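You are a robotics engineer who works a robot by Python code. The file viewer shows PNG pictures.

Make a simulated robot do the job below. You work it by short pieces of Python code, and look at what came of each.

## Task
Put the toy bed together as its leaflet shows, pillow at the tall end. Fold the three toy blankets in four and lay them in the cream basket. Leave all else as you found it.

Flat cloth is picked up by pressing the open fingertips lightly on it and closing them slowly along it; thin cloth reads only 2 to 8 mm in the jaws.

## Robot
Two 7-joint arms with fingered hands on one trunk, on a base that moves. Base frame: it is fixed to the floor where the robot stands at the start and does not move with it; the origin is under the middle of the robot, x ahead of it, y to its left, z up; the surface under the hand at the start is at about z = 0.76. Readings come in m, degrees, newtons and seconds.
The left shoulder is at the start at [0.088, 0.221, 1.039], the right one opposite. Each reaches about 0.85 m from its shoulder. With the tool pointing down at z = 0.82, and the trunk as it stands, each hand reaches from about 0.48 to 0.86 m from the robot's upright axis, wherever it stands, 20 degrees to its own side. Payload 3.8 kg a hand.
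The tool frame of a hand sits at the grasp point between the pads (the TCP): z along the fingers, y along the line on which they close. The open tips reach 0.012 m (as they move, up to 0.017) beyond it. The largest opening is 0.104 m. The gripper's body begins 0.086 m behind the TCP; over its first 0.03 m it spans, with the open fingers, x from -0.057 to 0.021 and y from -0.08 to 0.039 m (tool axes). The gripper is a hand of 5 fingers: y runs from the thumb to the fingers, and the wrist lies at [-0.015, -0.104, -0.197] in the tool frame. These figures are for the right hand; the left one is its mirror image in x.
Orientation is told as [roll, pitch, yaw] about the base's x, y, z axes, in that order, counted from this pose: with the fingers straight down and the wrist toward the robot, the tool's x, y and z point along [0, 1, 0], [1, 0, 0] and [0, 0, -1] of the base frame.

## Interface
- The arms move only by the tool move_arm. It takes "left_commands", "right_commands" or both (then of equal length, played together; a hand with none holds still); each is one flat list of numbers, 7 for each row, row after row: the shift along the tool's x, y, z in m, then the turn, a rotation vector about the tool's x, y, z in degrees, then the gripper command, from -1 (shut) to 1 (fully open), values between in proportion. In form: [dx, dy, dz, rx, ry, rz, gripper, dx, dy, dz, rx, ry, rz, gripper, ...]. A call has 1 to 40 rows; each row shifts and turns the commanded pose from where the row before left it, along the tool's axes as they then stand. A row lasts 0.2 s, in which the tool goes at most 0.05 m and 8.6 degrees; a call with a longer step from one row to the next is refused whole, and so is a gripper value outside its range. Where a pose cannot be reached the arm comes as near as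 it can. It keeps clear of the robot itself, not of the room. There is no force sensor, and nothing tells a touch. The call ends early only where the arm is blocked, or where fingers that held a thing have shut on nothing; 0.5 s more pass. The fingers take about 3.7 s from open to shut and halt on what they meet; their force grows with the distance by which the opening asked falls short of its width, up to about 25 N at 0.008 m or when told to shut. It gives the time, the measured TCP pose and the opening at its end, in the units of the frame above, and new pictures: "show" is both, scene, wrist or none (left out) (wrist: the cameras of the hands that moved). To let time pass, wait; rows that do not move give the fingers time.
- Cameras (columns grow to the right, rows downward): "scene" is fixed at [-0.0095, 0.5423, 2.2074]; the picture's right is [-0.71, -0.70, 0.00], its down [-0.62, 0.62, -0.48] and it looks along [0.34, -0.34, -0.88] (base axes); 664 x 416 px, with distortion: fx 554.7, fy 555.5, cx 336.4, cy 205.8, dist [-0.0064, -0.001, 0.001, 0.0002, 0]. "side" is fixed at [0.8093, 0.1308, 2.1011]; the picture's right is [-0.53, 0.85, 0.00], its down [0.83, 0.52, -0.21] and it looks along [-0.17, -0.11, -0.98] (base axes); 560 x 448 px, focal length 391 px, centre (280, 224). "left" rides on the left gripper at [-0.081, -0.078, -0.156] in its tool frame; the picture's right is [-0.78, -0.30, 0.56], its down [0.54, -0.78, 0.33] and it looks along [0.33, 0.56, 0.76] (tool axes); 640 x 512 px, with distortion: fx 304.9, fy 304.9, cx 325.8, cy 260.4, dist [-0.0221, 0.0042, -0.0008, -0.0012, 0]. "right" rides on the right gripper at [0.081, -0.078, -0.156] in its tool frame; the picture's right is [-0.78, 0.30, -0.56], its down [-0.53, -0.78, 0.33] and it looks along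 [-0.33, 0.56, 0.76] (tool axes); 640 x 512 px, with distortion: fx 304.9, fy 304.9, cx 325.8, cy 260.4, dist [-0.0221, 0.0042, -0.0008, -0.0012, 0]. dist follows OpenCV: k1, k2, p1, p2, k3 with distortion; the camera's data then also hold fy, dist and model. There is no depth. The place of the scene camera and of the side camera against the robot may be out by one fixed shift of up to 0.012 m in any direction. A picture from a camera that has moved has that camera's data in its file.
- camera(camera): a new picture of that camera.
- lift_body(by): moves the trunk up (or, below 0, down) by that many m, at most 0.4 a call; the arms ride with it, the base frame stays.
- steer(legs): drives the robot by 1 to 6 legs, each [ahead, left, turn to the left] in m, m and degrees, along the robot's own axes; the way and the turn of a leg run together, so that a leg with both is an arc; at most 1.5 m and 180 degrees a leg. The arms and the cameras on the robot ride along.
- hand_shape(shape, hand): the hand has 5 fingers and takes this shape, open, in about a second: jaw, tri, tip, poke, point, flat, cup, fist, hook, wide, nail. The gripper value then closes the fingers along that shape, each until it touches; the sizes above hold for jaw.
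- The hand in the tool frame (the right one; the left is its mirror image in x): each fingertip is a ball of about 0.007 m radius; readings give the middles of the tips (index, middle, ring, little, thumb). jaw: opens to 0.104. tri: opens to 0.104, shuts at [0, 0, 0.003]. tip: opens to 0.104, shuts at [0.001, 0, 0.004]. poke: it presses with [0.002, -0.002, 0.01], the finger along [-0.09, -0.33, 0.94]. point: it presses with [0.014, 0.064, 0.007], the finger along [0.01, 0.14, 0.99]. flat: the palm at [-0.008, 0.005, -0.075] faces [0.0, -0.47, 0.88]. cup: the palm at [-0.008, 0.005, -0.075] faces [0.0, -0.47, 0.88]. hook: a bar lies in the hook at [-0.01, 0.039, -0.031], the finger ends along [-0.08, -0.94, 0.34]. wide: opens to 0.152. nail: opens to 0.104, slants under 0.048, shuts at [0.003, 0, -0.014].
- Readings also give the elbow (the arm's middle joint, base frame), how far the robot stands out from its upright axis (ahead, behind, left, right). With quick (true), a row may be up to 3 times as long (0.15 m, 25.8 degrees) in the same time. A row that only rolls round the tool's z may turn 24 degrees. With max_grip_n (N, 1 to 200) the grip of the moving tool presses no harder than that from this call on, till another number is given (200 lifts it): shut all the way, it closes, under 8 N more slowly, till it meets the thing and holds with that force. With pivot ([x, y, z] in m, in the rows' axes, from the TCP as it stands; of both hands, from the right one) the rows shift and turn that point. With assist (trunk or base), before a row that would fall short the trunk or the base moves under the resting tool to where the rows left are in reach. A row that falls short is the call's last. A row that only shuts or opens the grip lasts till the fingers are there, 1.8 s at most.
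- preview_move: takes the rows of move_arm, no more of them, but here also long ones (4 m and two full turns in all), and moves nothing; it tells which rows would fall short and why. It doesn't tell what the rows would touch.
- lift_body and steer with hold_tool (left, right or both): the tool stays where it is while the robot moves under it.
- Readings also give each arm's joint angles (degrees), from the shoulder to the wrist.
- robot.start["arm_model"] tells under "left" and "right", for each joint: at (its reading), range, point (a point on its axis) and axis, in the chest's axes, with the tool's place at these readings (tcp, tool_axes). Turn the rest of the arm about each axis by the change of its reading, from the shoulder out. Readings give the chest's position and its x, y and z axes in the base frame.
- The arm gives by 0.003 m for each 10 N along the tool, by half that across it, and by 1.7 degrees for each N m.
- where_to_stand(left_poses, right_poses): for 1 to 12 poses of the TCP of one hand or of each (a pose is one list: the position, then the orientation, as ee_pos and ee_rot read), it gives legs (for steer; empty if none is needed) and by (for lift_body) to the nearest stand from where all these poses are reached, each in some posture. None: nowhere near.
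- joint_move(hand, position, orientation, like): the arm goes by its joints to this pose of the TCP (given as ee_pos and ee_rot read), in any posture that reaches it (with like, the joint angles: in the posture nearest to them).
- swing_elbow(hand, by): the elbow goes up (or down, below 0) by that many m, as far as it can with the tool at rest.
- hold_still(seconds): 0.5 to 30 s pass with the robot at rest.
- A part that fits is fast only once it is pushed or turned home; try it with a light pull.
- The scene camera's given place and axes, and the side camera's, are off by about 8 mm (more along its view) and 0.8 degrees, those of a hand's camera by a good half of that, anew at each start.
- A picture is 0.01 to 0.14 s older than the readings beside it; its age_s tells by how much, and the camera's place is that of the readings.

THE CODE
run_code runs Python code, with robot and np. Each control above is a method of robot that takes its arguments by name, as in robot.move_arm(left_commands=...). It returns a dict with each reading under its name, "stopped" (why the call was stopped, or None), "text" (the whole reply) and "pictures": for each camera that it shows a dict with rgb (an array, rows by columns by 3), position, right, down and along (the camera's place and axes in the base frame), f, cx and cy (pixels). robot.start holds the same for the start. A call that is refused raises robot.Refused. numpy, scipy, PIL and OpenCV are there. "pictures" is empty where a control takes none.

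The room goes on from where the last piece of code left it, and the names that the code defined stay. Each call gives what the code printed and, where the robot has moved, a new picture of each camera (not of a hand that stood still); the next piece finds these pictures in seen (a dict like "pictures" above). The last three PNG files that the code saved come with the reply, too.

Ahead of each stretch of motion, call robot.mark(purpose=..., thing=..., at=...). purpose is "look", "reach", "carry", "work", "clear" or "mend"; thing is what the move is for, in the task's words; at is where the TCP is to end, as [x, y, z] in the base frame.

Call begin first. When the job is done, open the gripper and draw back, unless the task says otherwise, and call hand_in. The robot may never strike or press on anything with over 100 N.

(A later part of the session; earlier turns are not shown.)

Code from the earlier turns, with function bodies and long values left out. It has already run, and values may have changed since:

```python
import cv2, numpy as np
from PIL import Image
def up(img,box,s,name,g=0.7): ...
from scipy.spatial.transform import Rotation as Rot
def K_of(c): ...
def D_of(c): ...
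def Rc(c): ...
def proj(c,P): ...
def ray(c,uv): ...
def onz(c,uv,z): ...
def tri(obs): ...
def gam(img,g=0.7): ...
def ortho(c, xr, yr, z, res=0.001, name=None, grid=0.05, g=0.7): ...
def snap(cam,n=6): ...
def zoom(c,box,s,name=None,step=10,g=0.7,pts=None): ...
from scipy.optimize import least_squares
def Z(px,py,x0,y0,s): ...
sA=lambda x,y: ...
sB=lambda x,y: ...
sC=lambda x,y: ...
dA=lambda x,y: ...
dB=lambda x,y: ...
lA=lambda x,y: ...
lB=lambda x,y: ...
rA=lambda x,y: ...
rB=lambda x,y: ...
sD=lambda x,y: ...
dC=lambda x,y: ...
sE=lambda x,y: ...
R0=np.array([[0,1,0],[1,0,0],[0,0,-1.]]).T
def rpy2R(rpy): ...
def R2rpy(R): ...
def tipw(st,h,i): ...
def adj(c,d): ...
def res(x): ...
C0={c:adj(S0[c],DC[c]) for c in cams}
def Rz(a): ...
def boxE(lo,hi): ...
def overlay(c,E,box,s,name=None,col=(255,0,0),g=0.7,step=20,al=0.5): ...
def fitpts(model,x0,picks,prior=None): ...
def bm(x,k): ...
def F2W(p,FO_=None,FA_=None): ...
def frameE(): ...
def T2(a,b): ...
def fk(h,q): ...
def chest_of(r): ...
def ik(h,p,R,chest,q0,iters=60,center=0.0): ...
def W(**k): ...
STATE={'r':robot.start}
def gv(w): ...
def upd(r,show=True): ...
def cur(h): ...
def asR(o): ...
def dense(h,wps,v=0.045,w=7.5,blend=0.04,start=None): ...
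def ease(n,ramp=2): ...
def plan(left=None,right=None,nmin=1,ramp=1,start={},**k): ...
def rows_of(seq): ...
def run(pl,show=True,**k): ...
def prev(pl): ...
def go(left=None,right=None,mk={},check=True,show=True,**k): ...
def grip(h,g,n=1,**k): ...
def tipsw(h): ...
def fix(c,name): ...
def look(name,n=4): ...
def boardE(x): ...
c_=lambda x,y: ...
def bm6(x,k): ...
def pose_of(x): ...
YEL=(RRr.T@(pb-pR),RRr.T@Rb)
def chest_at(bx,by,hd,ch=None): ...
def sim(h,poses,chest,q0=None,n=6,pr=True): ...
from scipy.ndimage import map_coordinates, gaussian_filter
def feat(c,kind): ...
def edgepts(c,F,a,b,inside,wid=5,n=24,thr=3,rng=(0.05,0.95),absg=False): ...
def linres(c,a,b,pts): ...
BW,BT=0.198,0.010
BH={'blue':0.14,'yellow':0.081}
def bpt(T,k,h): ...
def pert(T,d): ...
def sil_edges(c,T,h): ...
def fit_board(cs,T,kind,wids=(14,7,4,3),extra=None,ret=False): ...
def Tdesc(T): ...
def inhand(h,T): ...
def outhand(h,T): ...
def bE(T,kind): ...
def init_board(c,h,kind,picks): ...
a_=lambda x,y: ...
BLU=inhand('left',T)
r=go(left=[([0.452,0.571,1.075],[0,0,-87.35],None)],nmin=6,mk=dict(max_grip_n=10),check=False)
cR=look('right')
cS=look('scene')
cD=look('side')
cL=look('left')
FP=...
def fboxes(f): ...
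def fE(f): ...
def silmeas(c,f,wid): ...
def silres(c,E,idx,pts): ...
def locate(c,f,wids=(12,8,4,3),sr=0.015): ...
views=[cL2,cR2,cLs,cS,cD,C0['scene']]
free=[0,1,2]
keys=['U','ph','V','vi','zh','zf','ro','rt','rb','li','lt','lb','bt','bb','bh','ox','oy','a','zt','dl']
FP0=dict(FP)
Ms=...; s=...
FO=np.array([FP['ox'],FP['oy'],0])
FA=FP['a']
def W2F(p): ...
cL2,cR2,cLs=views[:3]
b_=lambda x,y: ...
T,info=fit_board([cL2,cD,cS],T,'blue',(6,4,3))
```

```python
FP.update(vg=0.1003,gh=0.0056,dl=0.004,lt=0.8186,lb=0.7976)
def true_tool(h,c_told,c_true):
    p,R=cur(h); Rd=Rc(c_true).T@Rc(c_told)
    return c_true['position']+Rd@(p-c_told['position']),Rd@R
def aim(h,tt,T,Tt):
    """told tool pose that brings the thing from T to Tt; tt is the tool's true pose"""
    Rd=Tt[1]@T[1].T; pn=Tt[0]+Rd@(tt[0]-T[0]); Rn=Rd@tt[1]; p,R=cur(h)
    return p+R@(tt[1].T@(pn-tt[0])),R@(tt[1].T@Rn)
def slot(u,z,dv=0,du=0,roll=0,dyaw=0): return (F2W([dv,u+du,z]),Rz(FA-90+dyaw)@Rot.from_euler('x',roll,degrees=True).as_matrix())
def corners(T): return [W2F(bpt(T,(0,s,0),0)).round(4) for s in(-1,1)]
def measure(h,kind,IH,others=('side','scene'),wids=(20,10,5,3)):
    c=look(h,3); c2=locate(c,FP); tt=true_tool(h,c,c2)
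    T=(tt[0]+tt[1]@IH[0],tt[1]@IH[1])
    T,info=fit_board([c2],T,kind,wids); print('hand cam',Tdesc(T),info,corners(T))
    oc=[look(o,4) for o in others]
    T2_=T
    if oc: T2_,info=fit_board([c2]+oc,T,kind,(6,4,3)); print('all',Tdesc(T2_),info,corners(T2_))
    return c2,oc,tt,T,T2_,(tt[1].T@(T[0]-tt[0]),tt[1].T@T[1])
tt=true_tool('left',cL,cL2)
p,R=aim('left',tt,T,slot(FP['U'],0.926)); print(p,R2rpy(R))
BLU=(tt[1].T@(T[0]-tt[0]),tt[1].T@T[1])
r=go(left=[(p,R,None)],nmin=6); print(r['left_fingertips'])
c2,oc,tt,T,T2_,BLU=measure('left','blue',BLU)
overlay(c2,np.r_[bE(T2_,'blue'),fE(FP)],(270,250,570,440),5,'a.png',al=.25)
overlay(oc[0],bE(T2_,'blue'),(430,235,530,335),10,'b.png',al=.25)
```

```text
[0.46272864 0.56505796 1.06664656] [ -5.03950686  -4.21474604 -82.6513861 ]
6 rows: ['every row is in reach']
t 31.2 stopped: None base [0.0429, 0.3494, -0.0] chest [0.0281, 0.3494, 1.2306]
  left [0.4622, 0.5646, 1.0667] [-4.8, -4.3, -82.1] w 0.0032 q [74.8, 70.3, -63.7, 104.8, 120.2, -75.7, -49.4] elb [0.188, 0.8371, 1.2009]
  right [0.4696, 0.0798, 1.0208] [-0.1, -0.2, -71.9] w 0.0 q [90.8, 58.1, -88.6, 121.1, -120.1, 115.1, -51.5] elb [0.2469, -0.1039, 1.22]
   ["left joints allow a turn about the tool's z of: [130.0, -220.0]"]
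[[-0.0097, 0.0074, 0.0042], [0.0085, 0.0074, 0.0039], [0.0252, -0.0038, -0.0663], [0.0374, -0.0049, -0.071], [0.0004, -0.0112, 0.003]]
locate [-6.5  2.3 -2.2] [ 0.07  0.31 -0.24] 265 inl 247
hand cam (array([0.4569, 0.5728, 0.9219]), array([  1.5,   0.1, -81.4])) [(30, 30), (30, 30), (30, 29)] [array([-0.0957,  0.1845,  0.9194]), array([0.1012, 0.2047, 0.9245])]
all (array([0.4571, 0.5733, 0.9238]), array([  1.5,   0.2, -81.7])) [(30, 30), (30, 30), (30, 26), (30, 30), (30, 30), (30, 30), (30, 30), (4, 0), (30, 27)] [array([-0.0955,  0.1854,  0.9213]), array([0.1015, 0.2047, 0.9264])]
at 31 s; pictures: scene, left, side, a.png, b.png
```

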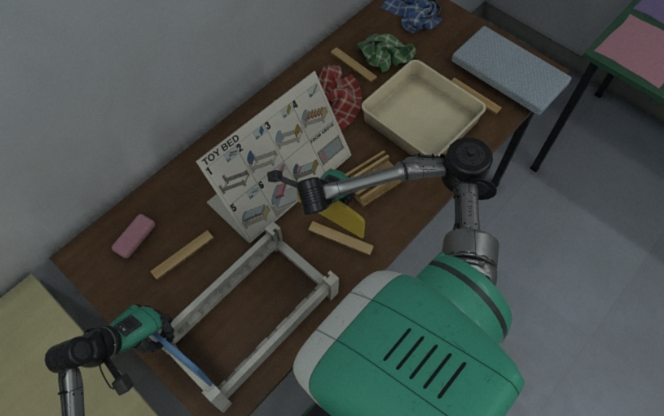

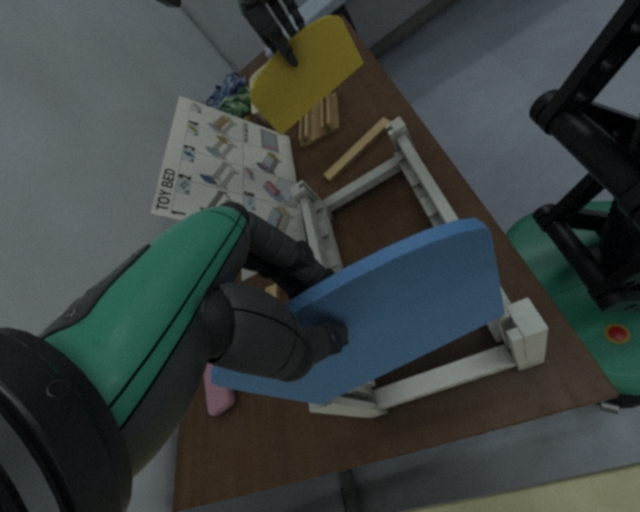

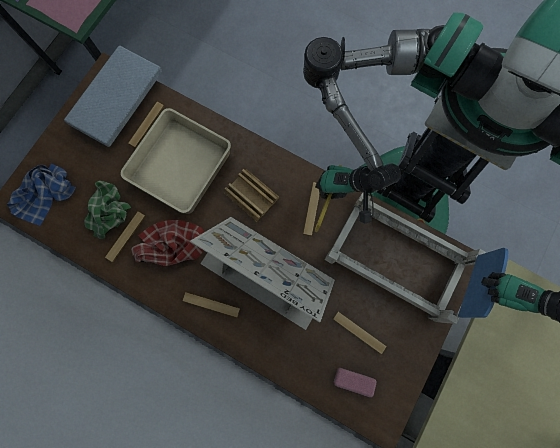

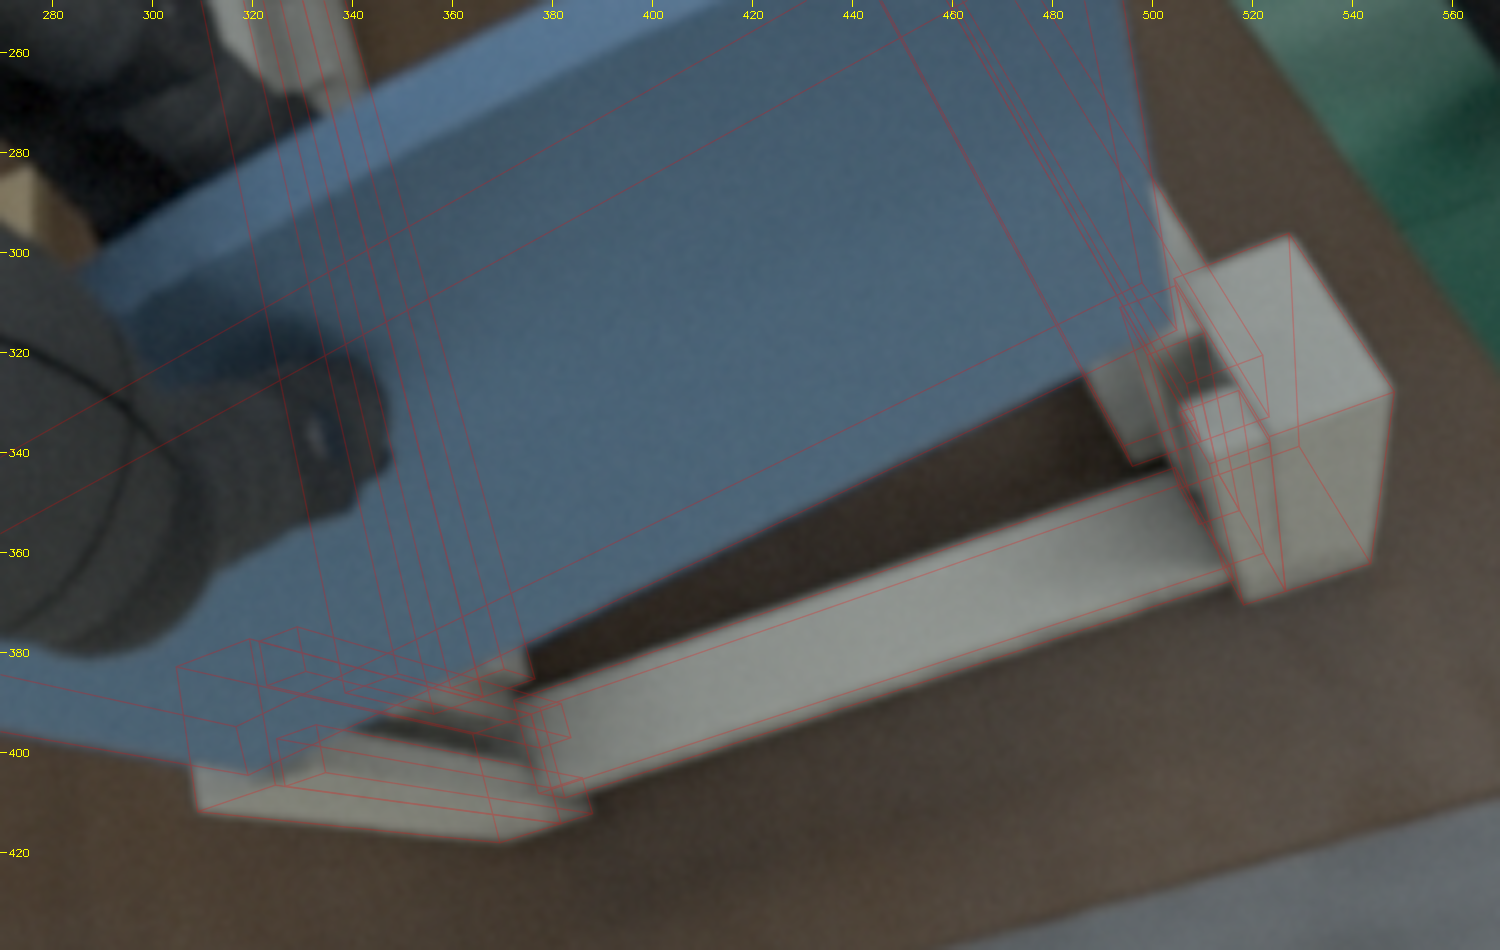

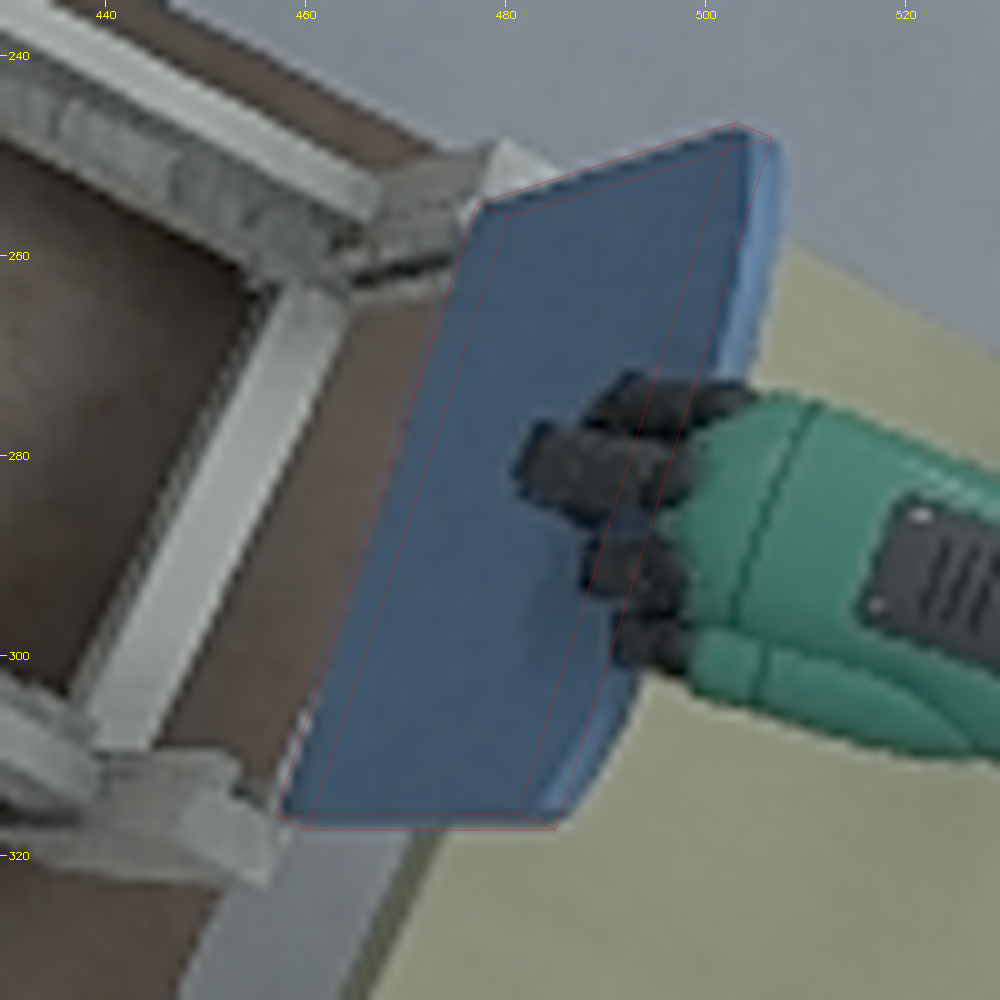

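```python
def quick_ih(h,kind,IH,n=1):
    c=look(h,n); T,info=fit_board([c],outhand(h,IH),kind,(20,10,5,3)); ih=inhand(h,T)
    print(h,(ih[0]*1000).round(1),Rot.from_matrix(R0@ih[1]).as_euler('xyz',degrees=True).round(1),info,np.array(STATE['r'][h+'_fingertips'])[[0,1,4]].round(4).tolist()); return ih
BLU=quick_ih('left','blue',BLU); YEL=quick_ih('right','yellow',YEL)
for i in range(4):
    upd(robot.hold_still(seconds=0.5),False); BLU=quick_ih('left','blue',BLU); YEL=quick_ih('right','yellow',YEL)
print(STATE['r']['time'])
```

```text
left [ 15.7 -16.  140.8] [6.7 4.1 1.4] [(30, 30), (30, 30), (30, 30)] [[-0.0097, 0.0074, 0.0042], [0.0085, 0.0074, 0.0039], [0.0004, -0.0112, 0.003]]
right [-4.5 -2.6 84. ] [-1.1 -0.  -6.5] [(30, 30), (30, 30), (30, 30)] [[0.0058, 0.0075, 0.0048], [-0.0108, 0.0075, 0.0036], [-0.0003, -0.0107, 0.0035]]
left [ 14.9 -15.2 140.4] [6.5 3.8 1.7] [(30, 30), (30, 30), (30, 30)] [[-0.0097, 0.0074, 0.0042], [0.0082, 0.0082, 0.0041], [0.0004, -0.0112, 0.003]]
right [-4.6 -2.6 84.3] [-1.1 -0.1 -6.5] [(30, 30), (30, 30), (30, 30)] [[0.0058, 0.0075, 0.0048], [-0.0108, 0.0075, 0.0036], [-0.0003, -0.0107, 0.0035]]
left [ 14.9 -15.5 140.5] [6.5 4.  1.7] [(30, 30), (30, 28), (30, 29)] [[-0.0097, 0.0074, 0.0042], [0.0082, 0.0082, 0.0041], [0.0004, -0.0112, 0.003]]
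right [-4.4 -2.7 84.3] [-1.   0.  -6.4] [(30, 30), (30, 30), (30, 30)] [[0.0058, 0.0075, 0.0048], [-0.0108, 0.0075, 0.0036], [-0.0003, -0.0107, 0.0035]]
left [ 15.  -15.3 140.4] [6.5 3.9 1.7] [(30, 30), (30, 30), (30, 30)] [[-0.0097, 0.0074, 0.0042], [0.0082, 0.0082, 0.0041], [0.0004, -0.0112, 0.003]]
right [-3.8 -2.8 84.1] [-0.6  0.1 -6.3] [(30, 30), (30, 30), (30, 30)] [[0.0058, 0.0075, 0.0048], [-0.0108, 0.0075, 0.0036], [-0.0003, -0.0107, 0.0035]]
left [ 15.1 -15.3 141.1] [6.6 3.9 1.8] [(30, 30), (30, 30), (30, 30)] [[-0.0097, 0.0074, 0.0042], [0.0082, 0.0082, 0.0041], [0.0004, -0.0112, 0.003]]
right [-3.8 -2.8 83.9] [-0.6  0.2 -6.3] [(30, 30), (30, 30), (30, 30)] [[0.0058, 0.0075, 0.0048], [-0.0108, 0.0075, 0.0036], [-0.0003, -0.0107, 0.0035]]
33.2
at 33 s; pictures: scene, side
```

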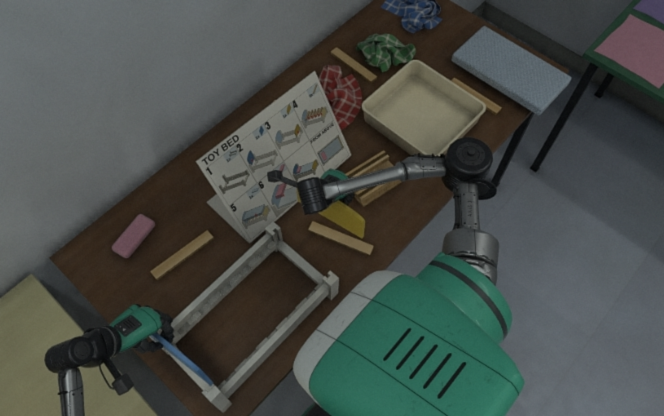

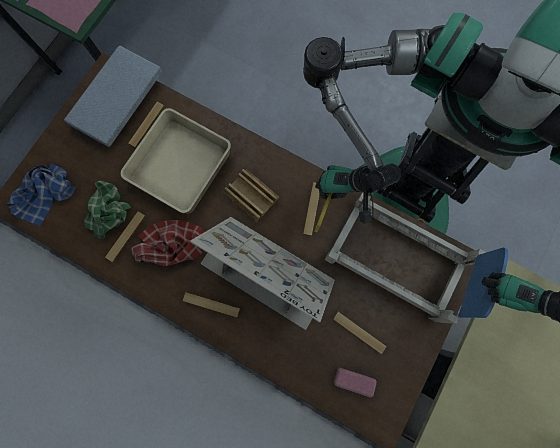

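```python
c2,oc,tt,T,T2_,BLU=measure('left','blue',BLU)
robot.mark(purpose='work',thing='blue headboard',at=[0.46,0.565,0.94])
p,R=aim('left',tt,T2_,slot(FP['U'],0.9205)); print(p,R2rpy(R))
r=go(left=[(p,R,None)],nmin=5,check=False,show=False); print(r['left_fingertips'])
c2,oc,tt,T,T2_,BLU=measure('left','blue',BLU)
a=zoom(c2,(470,280,560,370),8);b=zoom(c2,(295,350,385,440),8); Image.fromarray(np.hstack([b,a])).save('a.png')
```

```text
locate [-6.7  2.3 -2.1] [ 0.09  0.28 -0.25] 264 inl 246
hand cam (array([0.4565, 0.5722, 0.922 ]), array([  1.5,  -0.2, -80.9])) [(30, 30), (30, 29), (30, 30)] [array([-0.096 ,  0.1831,  0.9194]), array([0.1008, 0.2049, 0.9245])]
all (array([0.4567, 0.5726, 0.9237]), array([  1.5,  -0.1, -81.2])) [(30, 30), (30, 29), (30, 28), (30, 30), (30, 30), (30, 30), (30, 30), (0, 0), (30, 27)] [array([-0.0958,  0.1839,  0.9212]), array([0.101 , 0.2049, 0.9262])]
[0.46251387 0.56618207 1.06364113] [ -6.1458846   -4.18099772 -88.06751892]
[[-0.0084, 0.0081, 0.0039], [0.0082, 0.0082, 0.0041], [0.0252, -0.0038, -0.0663], [0.0374, -0.0049, -0.071], [0.0004, -0.0112, 0.003]]
locate [-7.2  2.9 -2.2] [ 0.03  0.27 -0.24] 251 inl 236
hand cam (array([0.453 , 0.5727, 0.9184]), array([ -0. ,  -0.4, -86.8])) [(28, 27), (30, 30), (30, 30)] [array([-0.1001,  0.1939,  0.9185]), array([0.0979, 0.1954, 0.9184])]
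all (array([0.4536, 0.5742, 0.9235]), array([ -0. ,   0.3, -87.2])) [(28, 27), (30, 22), (30, 27), (30, 24), (30, 30), (30, 30), (30, 30), (0, 0), (30, 30)] [array([-0.0995,  0.196 ,  0.9235]), array([0.0985, 0.1963, 0.9235])]
at 35 s; pictures: scene, left, side, a.png
```

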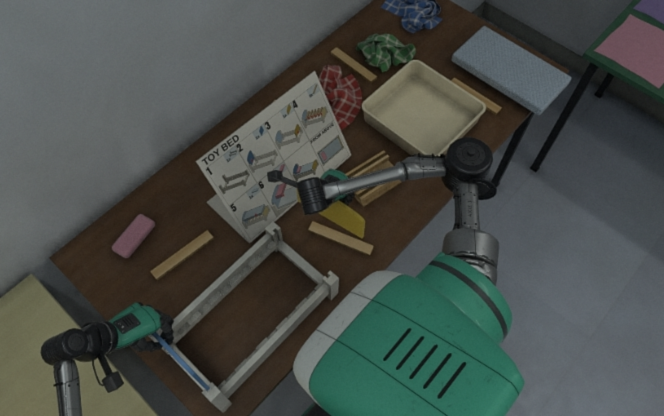

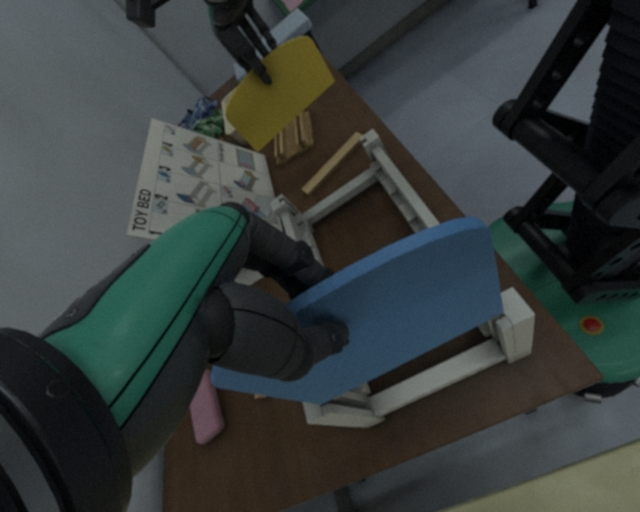

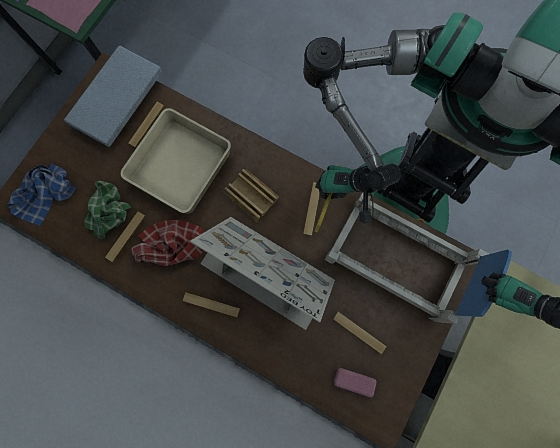

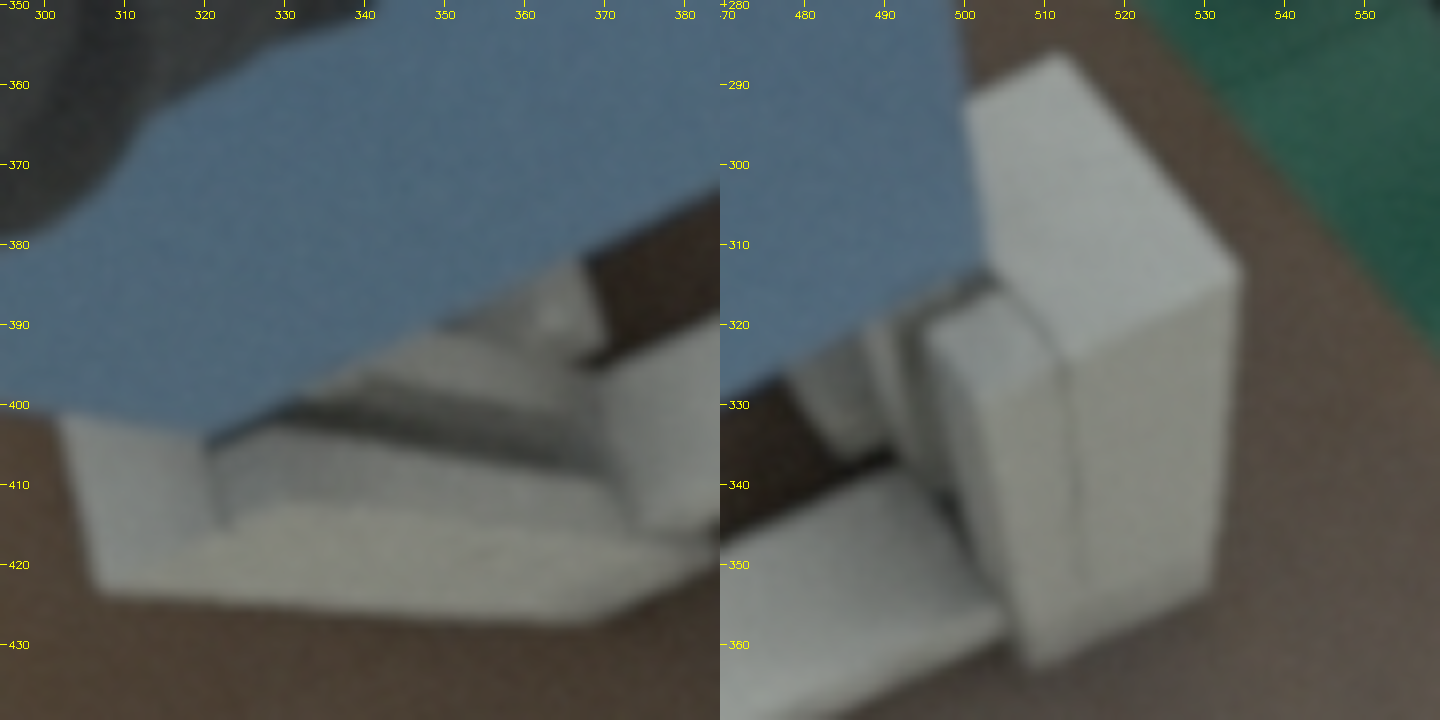

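```python
def nudge(h,dv=0,du=0,dz=0,dyaw=0,**k):
    p,R=cur(h); k.setdefault('check',False); k.setdefault('show',False)
    r=go(**{h:[(p+Rz(FA)@[dv,du,dz],Rz(dyaw)@R,None)]},**k); print(h,r[h+'_ee_pos'],r[h+'_ee_rot'],r[h+'_gripper_width'],r['stopped']); return r
r=nudge('left',0.0005,0.0004,-0.014,nmin=5)
c2,oc,tt,T,T2_,BLU=measure('left','blue',BLU)
a=zoom(c2,(470,280,560,370),8);b=zoom(c2,(295,350,385,440),8); Image.fromarray(np.hstack([b,a])).save('a.png')
```

```text
left [0.4633, 0.5668, 1.0503] [-6.4, -4.2, -88.1] 0.0032 None
locate [-7.3  2.7 -1.8] [ 0.1   0.29 -0.23] 253 inl 233
hand cam (array([0.4542, 0.5737, 0.9051]), array([  0.1,  -0.4, -87.4])) [(29, 29), (30, 29), (30, 29)] [array([-0.0988,  0.1958,  0.9049]), array([0.0992, 0.1954, 0.9052])]
all (array([0.4545, 0.5746, 0.9082]), array([  0.1,   0. , -87.5])) [(29, 29), (30, 24), (30, 29), (30, 29), (30, 30), (30, 30), (30, 30), (0, 0), (30, 30)] [array([-0.0986,  0.197 ,  0.908 ]), array([0.0994, 0.196 , 0.9084])]
at 36 s; pictures: scene, left, side, a.png
```

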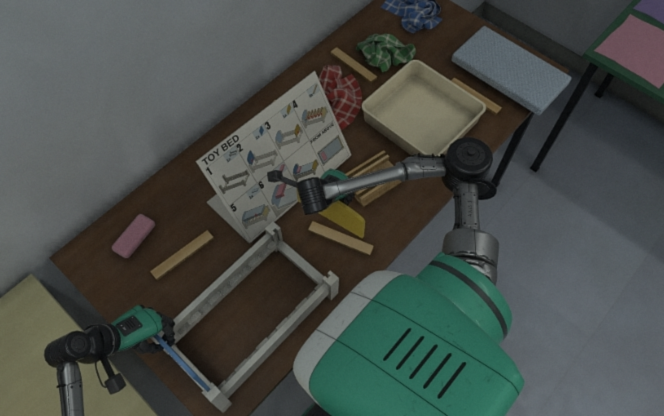

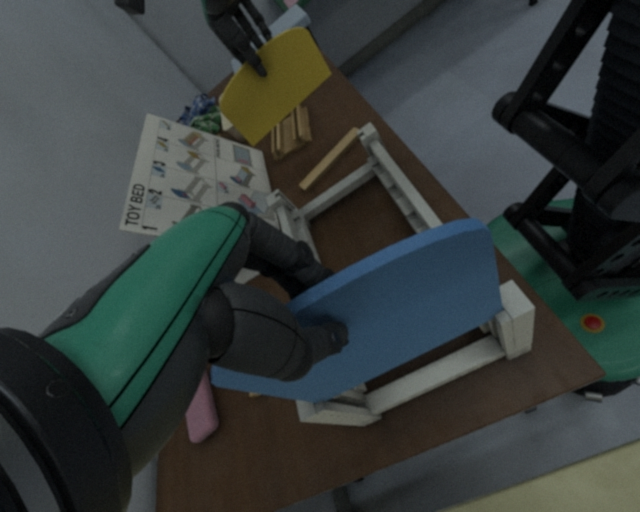

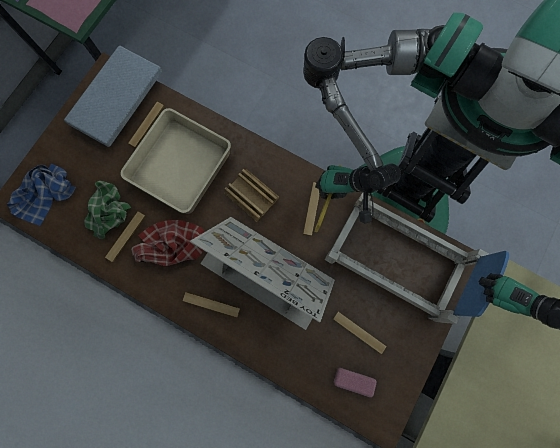

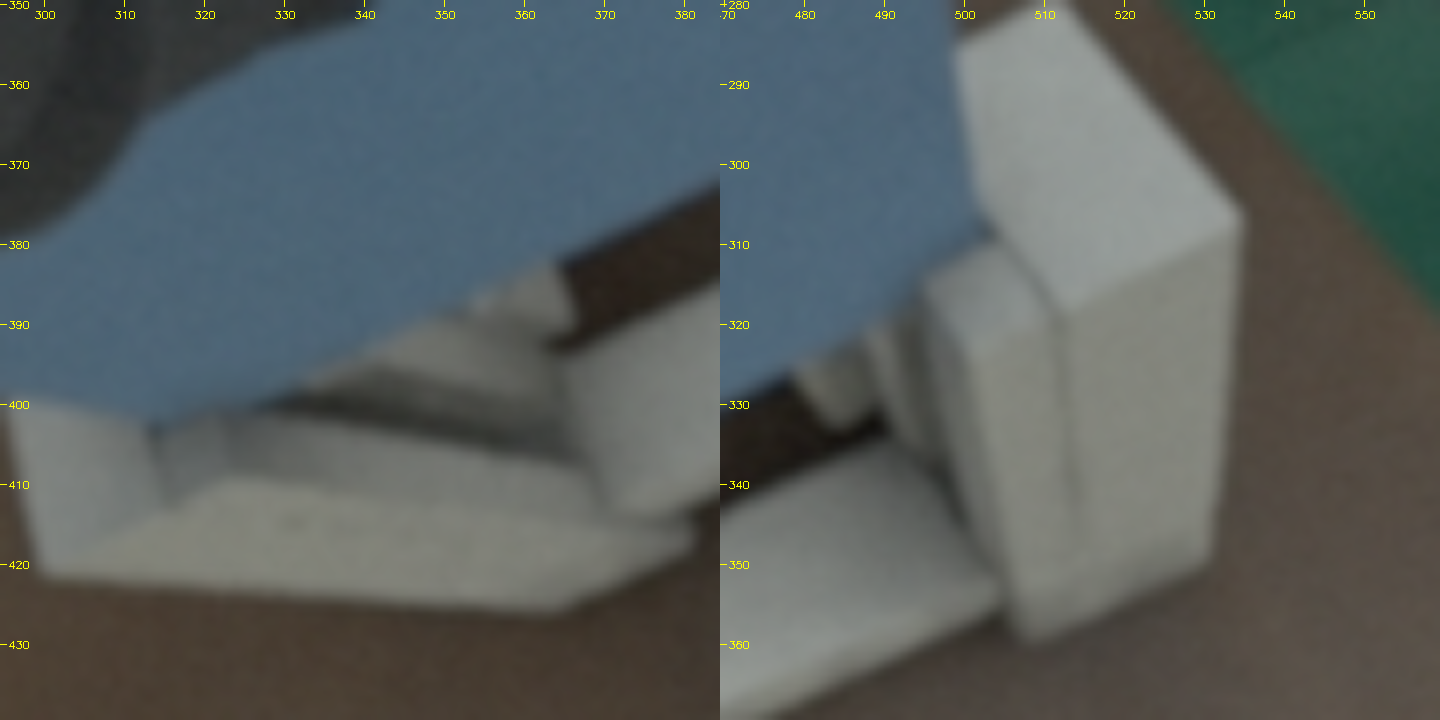

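```python
r=nudge('left',-0.0002,0,-0.085,v=0.01)
c2,oc,tt,T,T2_,BLU=measure('left','blue',BLU,wids=(10,5,3))
overlay(c2,np.r_[bE(T2_,'blue')],(200,170,580,440),3,'a.png',al=.25)
```

```text
left [0.4632, 0.5666, 0.9648] [-6.4, -4.2, -88.1] 0.0032 None
locate [-8.2  2.8 -1.4] [ 0.18  0.2  -0.23] 217 inl 204
hand cam (array([0.4565, 0.5663, 0.8   ]), array([  2.3,  -2.1, -86.6])) [(21, 9), (30, 23), (30, 30)] [array([-0.0969,  0.1868,  0.7961]), array([0.101 , 0.1894, 0.804 ])]
all (array([0.4597, 0.5703, 0.819 ]), array([  2.5,  -1.3, -89.4])) [(19, 10), (29, 20), (30, 4), (30, 30), (10, 10), (25, 25), (10, 0), (0, 0), (19, 18)] [array([-0.0933,  0.1957,  0.8146]), array([0.1043, 0.1883, 0.8233])]
at 39 s; pictures: scene, left, side, a.png
```

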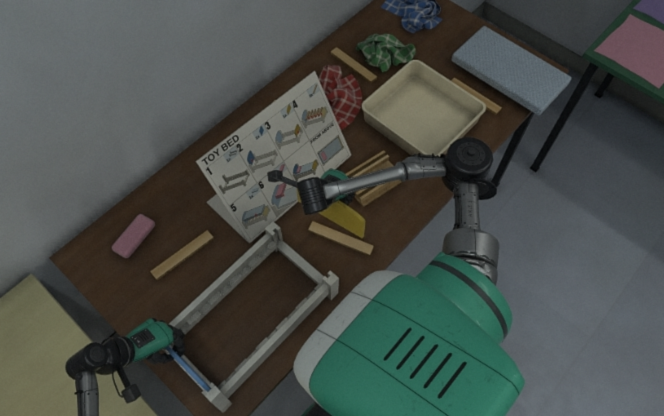

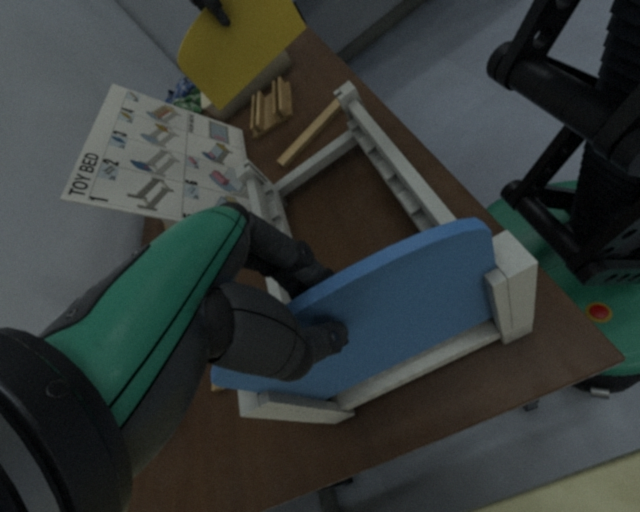

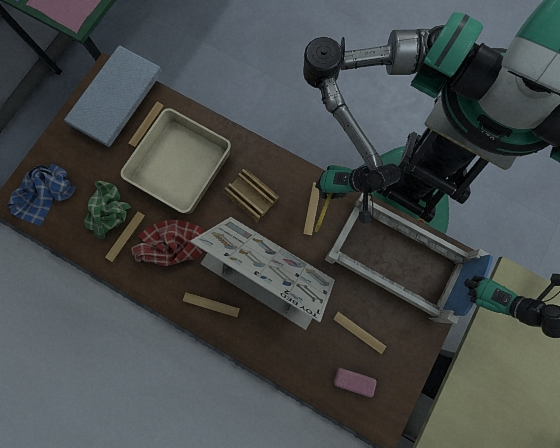

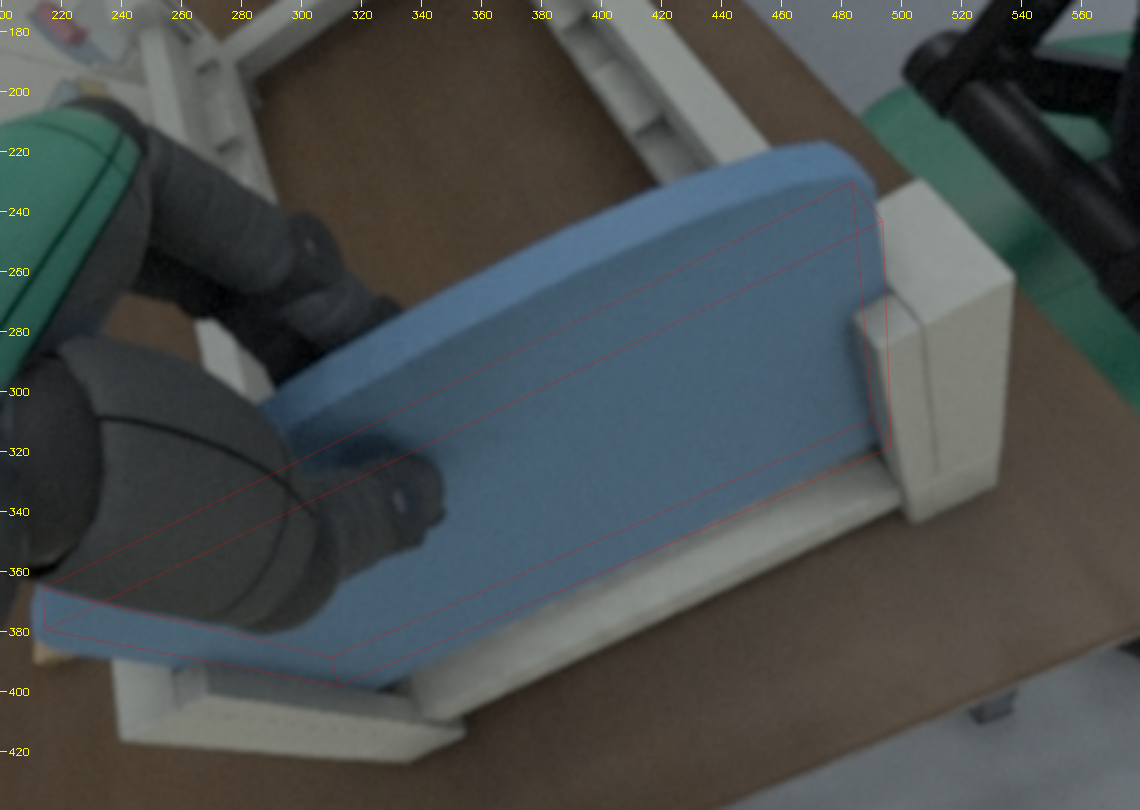

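```python
cb=c2
r=nudge('left',0,0,-0.030,v=0.007)
c=look('left'); c2=locate(c,FP); tt=true_tool('left',c,c2)
Tb=slot(FP['U'],FP['bt'])
overlay(c2,np.r_[bE(Tb,'blue')],(200,170,580,440),3,'a.png',al=.25)
cD=look('side'); overlay(cD,bE(Tb,'blue'),(430,235,530,335),8,'b.png',al=.25)
print(r['left_fingertips'],tt[0])
```

```text
left [0.4631, 0.5661, 0.9389] [-6.2, -4.3, -88.0] 0.0036 None
locate [-7.9  2.9 -1.5] [ 0.2   0.24 -0.26] 221 inl 205
[[-0.0084, 0.0081, 0.0039], [0.0087, 0.0083, 0.0024], [0.0252, -0.0038, -0.0663], [0.0374, -0.0049, -0.071], [0.0004, -0.0112, 0.003]] [0.45410495 0.56924776 0.93679125]
at 40 s; pictures: scene, left, side, a.png, b.png
```

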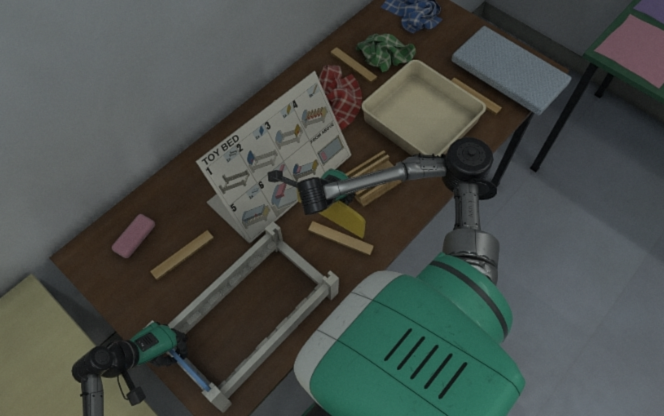

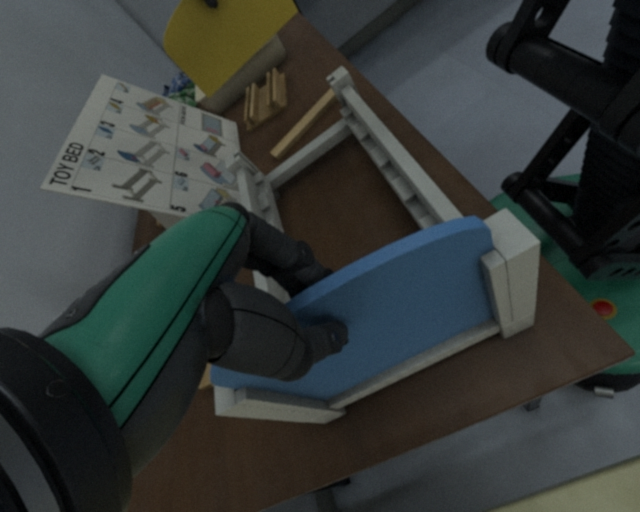

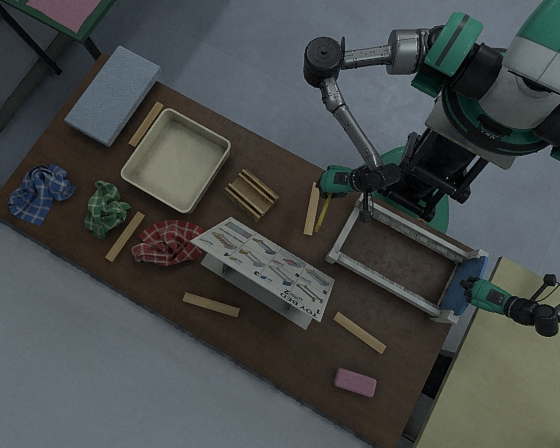

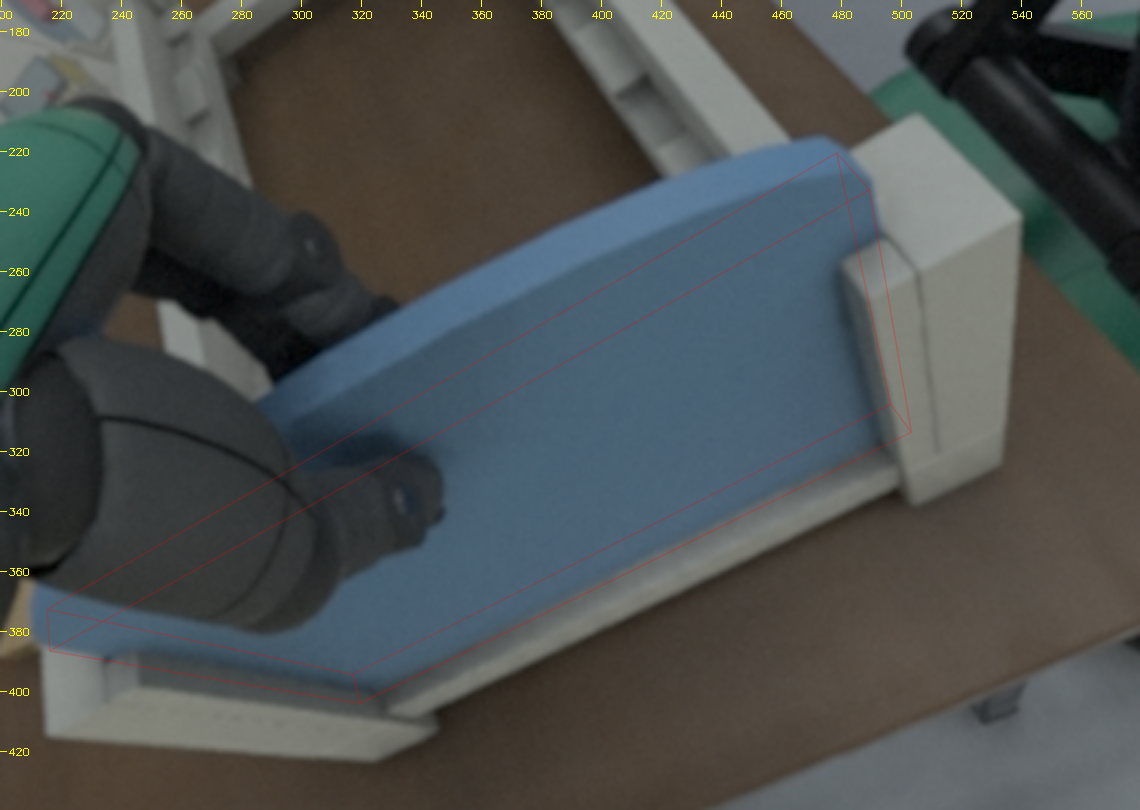

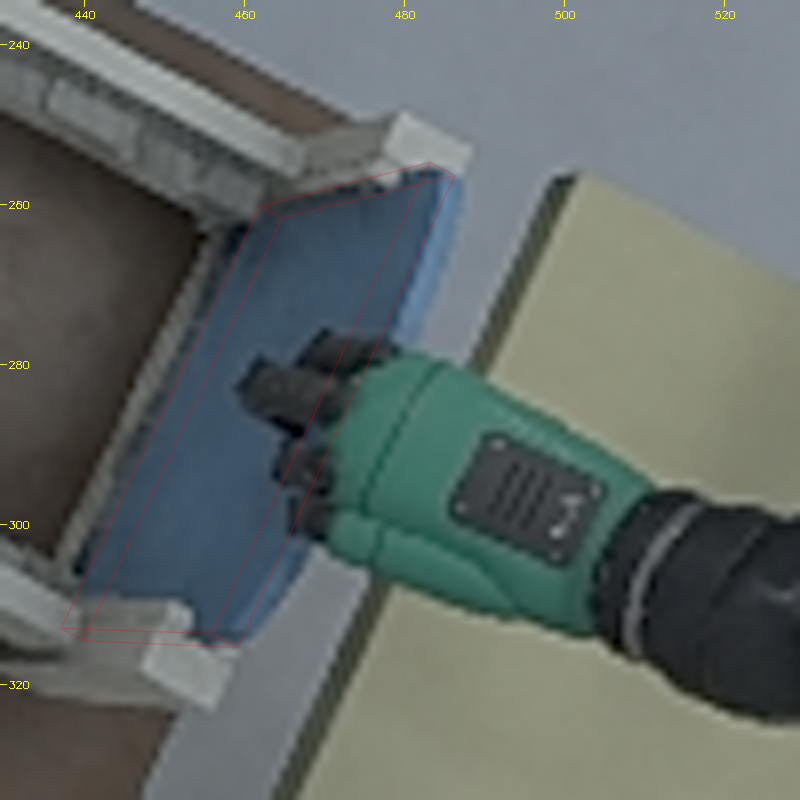

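```python
cb=c2
r=nudge('left',0,0,-0.005,nmin=3,mk=dict(max_grip_n=16))
c=look('left'); c2=locate(c,FP); tt=true_tool('left',c,c2); print(r['left_fingertips'],tt[0])
def rect(c,u,vr=(-0.13,0.13),zr=(0.75,0.98),res=0.0004):
    V,Zz=np.meshgrid(np.arange(vr[0],vr[1],res),np.arange(zr[1],zr[0],-res))
    uv=proj(c,F2W(np.c_[V.ravel(),np.full(V.size,u),Zz.ravel()])).reshape(V.shape+(2,)).astype(np.float32)
    im=gam(cv2.remap(c['rgb'],uv[...,0],uv[...,1],cv2.INTER_CUBIC)).copy()
    for z in np.arange(np.ceil(zr[0]*100)/100,zr[1],0.01):
        k=int((zr[1]-z)/res); cv2.line(im,(0,k),(8,k),(255,255,0),1); cv2.line(im,(im.shape[1]//2-4,k),(im.shape[1]//2+4,k),(255,255,0),1); cv2.putText(im,'%.2f'%z,(10,k+4),0,0.35,(255,255,0),1)
    return im
Image.fromarray(np.hstack([rect(cb,FP['U']+0.005),rect(c2,FP['U']+0.005)])).save('a.png')
```

```text
left [0.4637, 0.5658, 0.938] [-6.1, -4.4, -88.0] 0.0043 None
locate [-8.   3.  -1.2] [ 0.2   0.27 -0.28] 226 inl 207
[[-0.0091, 0.0083, 0.0051], [0.0091, 0.0088, 0.003], [0.0252, -0.0038, -0.0663], [0.0374, -0.0049, -0.071], [0.0006, -0.009, 0.0032]] [0.45453951 0.5690091  0.93617614]
at 41 s; pictures: scene, side, a.png
```

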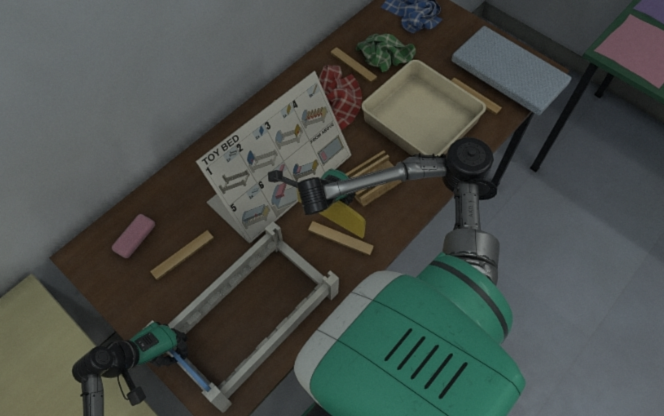

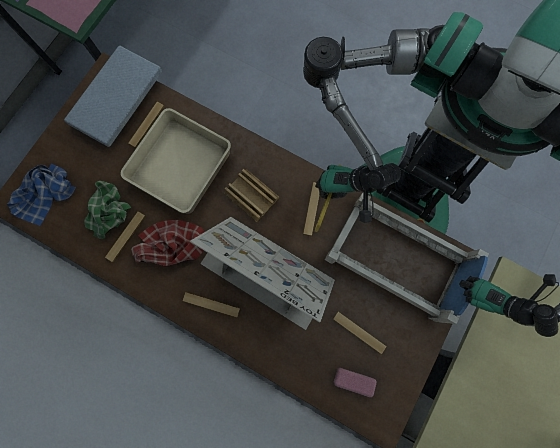

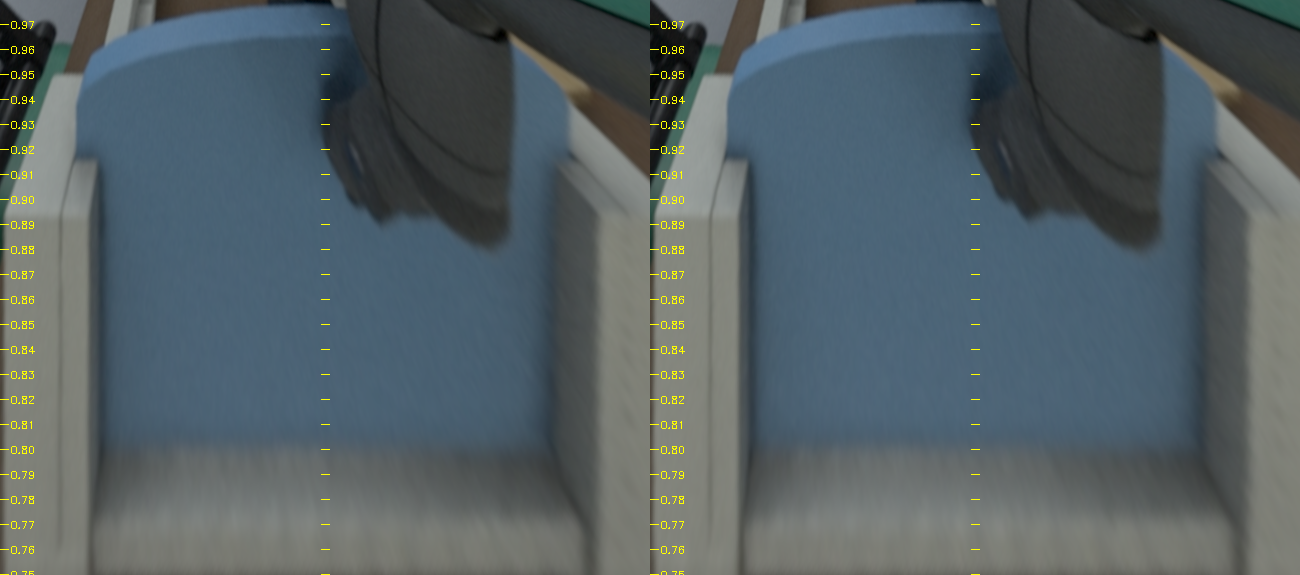

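```python
FP['gz']=0.7985
robot.mark(purpose='clear',thing='blue headboard',at=[0.56,0.56,1.02])
p,R=cur('left')
r=go(left=[(p+[0,0,0.008],None,gv(0.04))],nmin=6,check=False,show=False); print(r['left_ee_pos'],r['left_gripper_width'])
r=go(left=[(p+[0,0,0.075],None,gv(0.05)),([0.56,0.56,1.03],[0,0,-45],None)],show=False); print(r['left_ee_pos'],r['left_ee_rot'])
robot.mark(purpose='carry',thing='yellow footboard',at=[0.47,0.185,0.96])
c=look('right'); c2=locate(c,FP); tt=true_tool('right',c,c2)
T=(tt[0]+tt[1]@YEL[0],tt[1]@YEL[1]); T,info=fit_board([c2],T,'yellow'); print(Tdesc(T),info)
p,R=aim('right',tt,T,slot(-FP['U'],0.877)); print(p,R2rpy(R))
r=go(right=[(p+[0,-0.02,0.025],R,None),(p,R,None)],v=0.025,mk=dict(max_grip_n=10))
c2,oc,tt,T,T2_,YEL=measure('right','yellow',YEL)
overlay(c2,np.r_[bE(T2_,'yellow'),fE(FP)],(100,190,460,470),4,'a.png',al=.25)
```

```text
[0.4646, 0.5678, 0.9419] 0.0403
9 rows: ['every row is in reach']
[0.5587, 0.5585, 1.0254] [-0.2, 0.5, -45.1]
locate [-0.1 -2.1 -0.4] [ 0.19 -0.09  0.19] 130 inl 125
(array([0.4656, 0.0791, 0.9361]), array([ -0.6,   0.1, -77.8])) [(30, 30), (30, 30), (30, 30)]
[0.47563681 0.18240706 0.96149225] [  0.48150466  -0.34757281 -81.35026342]
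6 rows: ['every row is in reach']
t 47.8 stopped: None base [0.0429, 0.3494, -0.0] chest [0.0283, 0.3494, 1.23]
  left [0.5589, 0.5586, 1.025] [-0.2, 0.4, -45.2] w 0.05 q [77.3, 63.1, -70.7, 102.4, 89.1, -59.8, -8.7] elb [0.221, 0.8189, 1.193]
  right [0.4758, 0.1823, 0.9609] [0.5, -0.6, -81.2] w 0.0011 q [97.4, 34.3, -105.6, 108.3, -107.8, 110.2, -25.8] elb [0.3253, -0.012, 1.236]
   ["right joints allow a turn about the tool's z of: [220.0, -130.0]"]
locate [-1.3 -2.8 -2. ] [ 0.54 -0.55  0.5 ] 86 inl 77
hand cam (array([0.4746, 0.1772, 0.8739]), array([  1.6,  -4.7, -82.8])) [(30, 30), (30, 30), (30, 30)] [array([-0.0971, -0.2092,  0.8711]), array([ 0.1002, -0.1935,  0.8767])]
all (array([0.4745, 0.1776, 0.8752]), array([  1.7,  -4.4, -82.8])) [(30, 30), (30, 30), (30, 30), (9, 0), (30, 30), (16, 16), (30, 25), (12, 0), (20, 19)] [array([-0.0972, -0.2089,  0.8724]), array([ 0.1001, -0.193 ,  0.8781])]
at 48 s; pictures: scene, right, left, side, a.png
```

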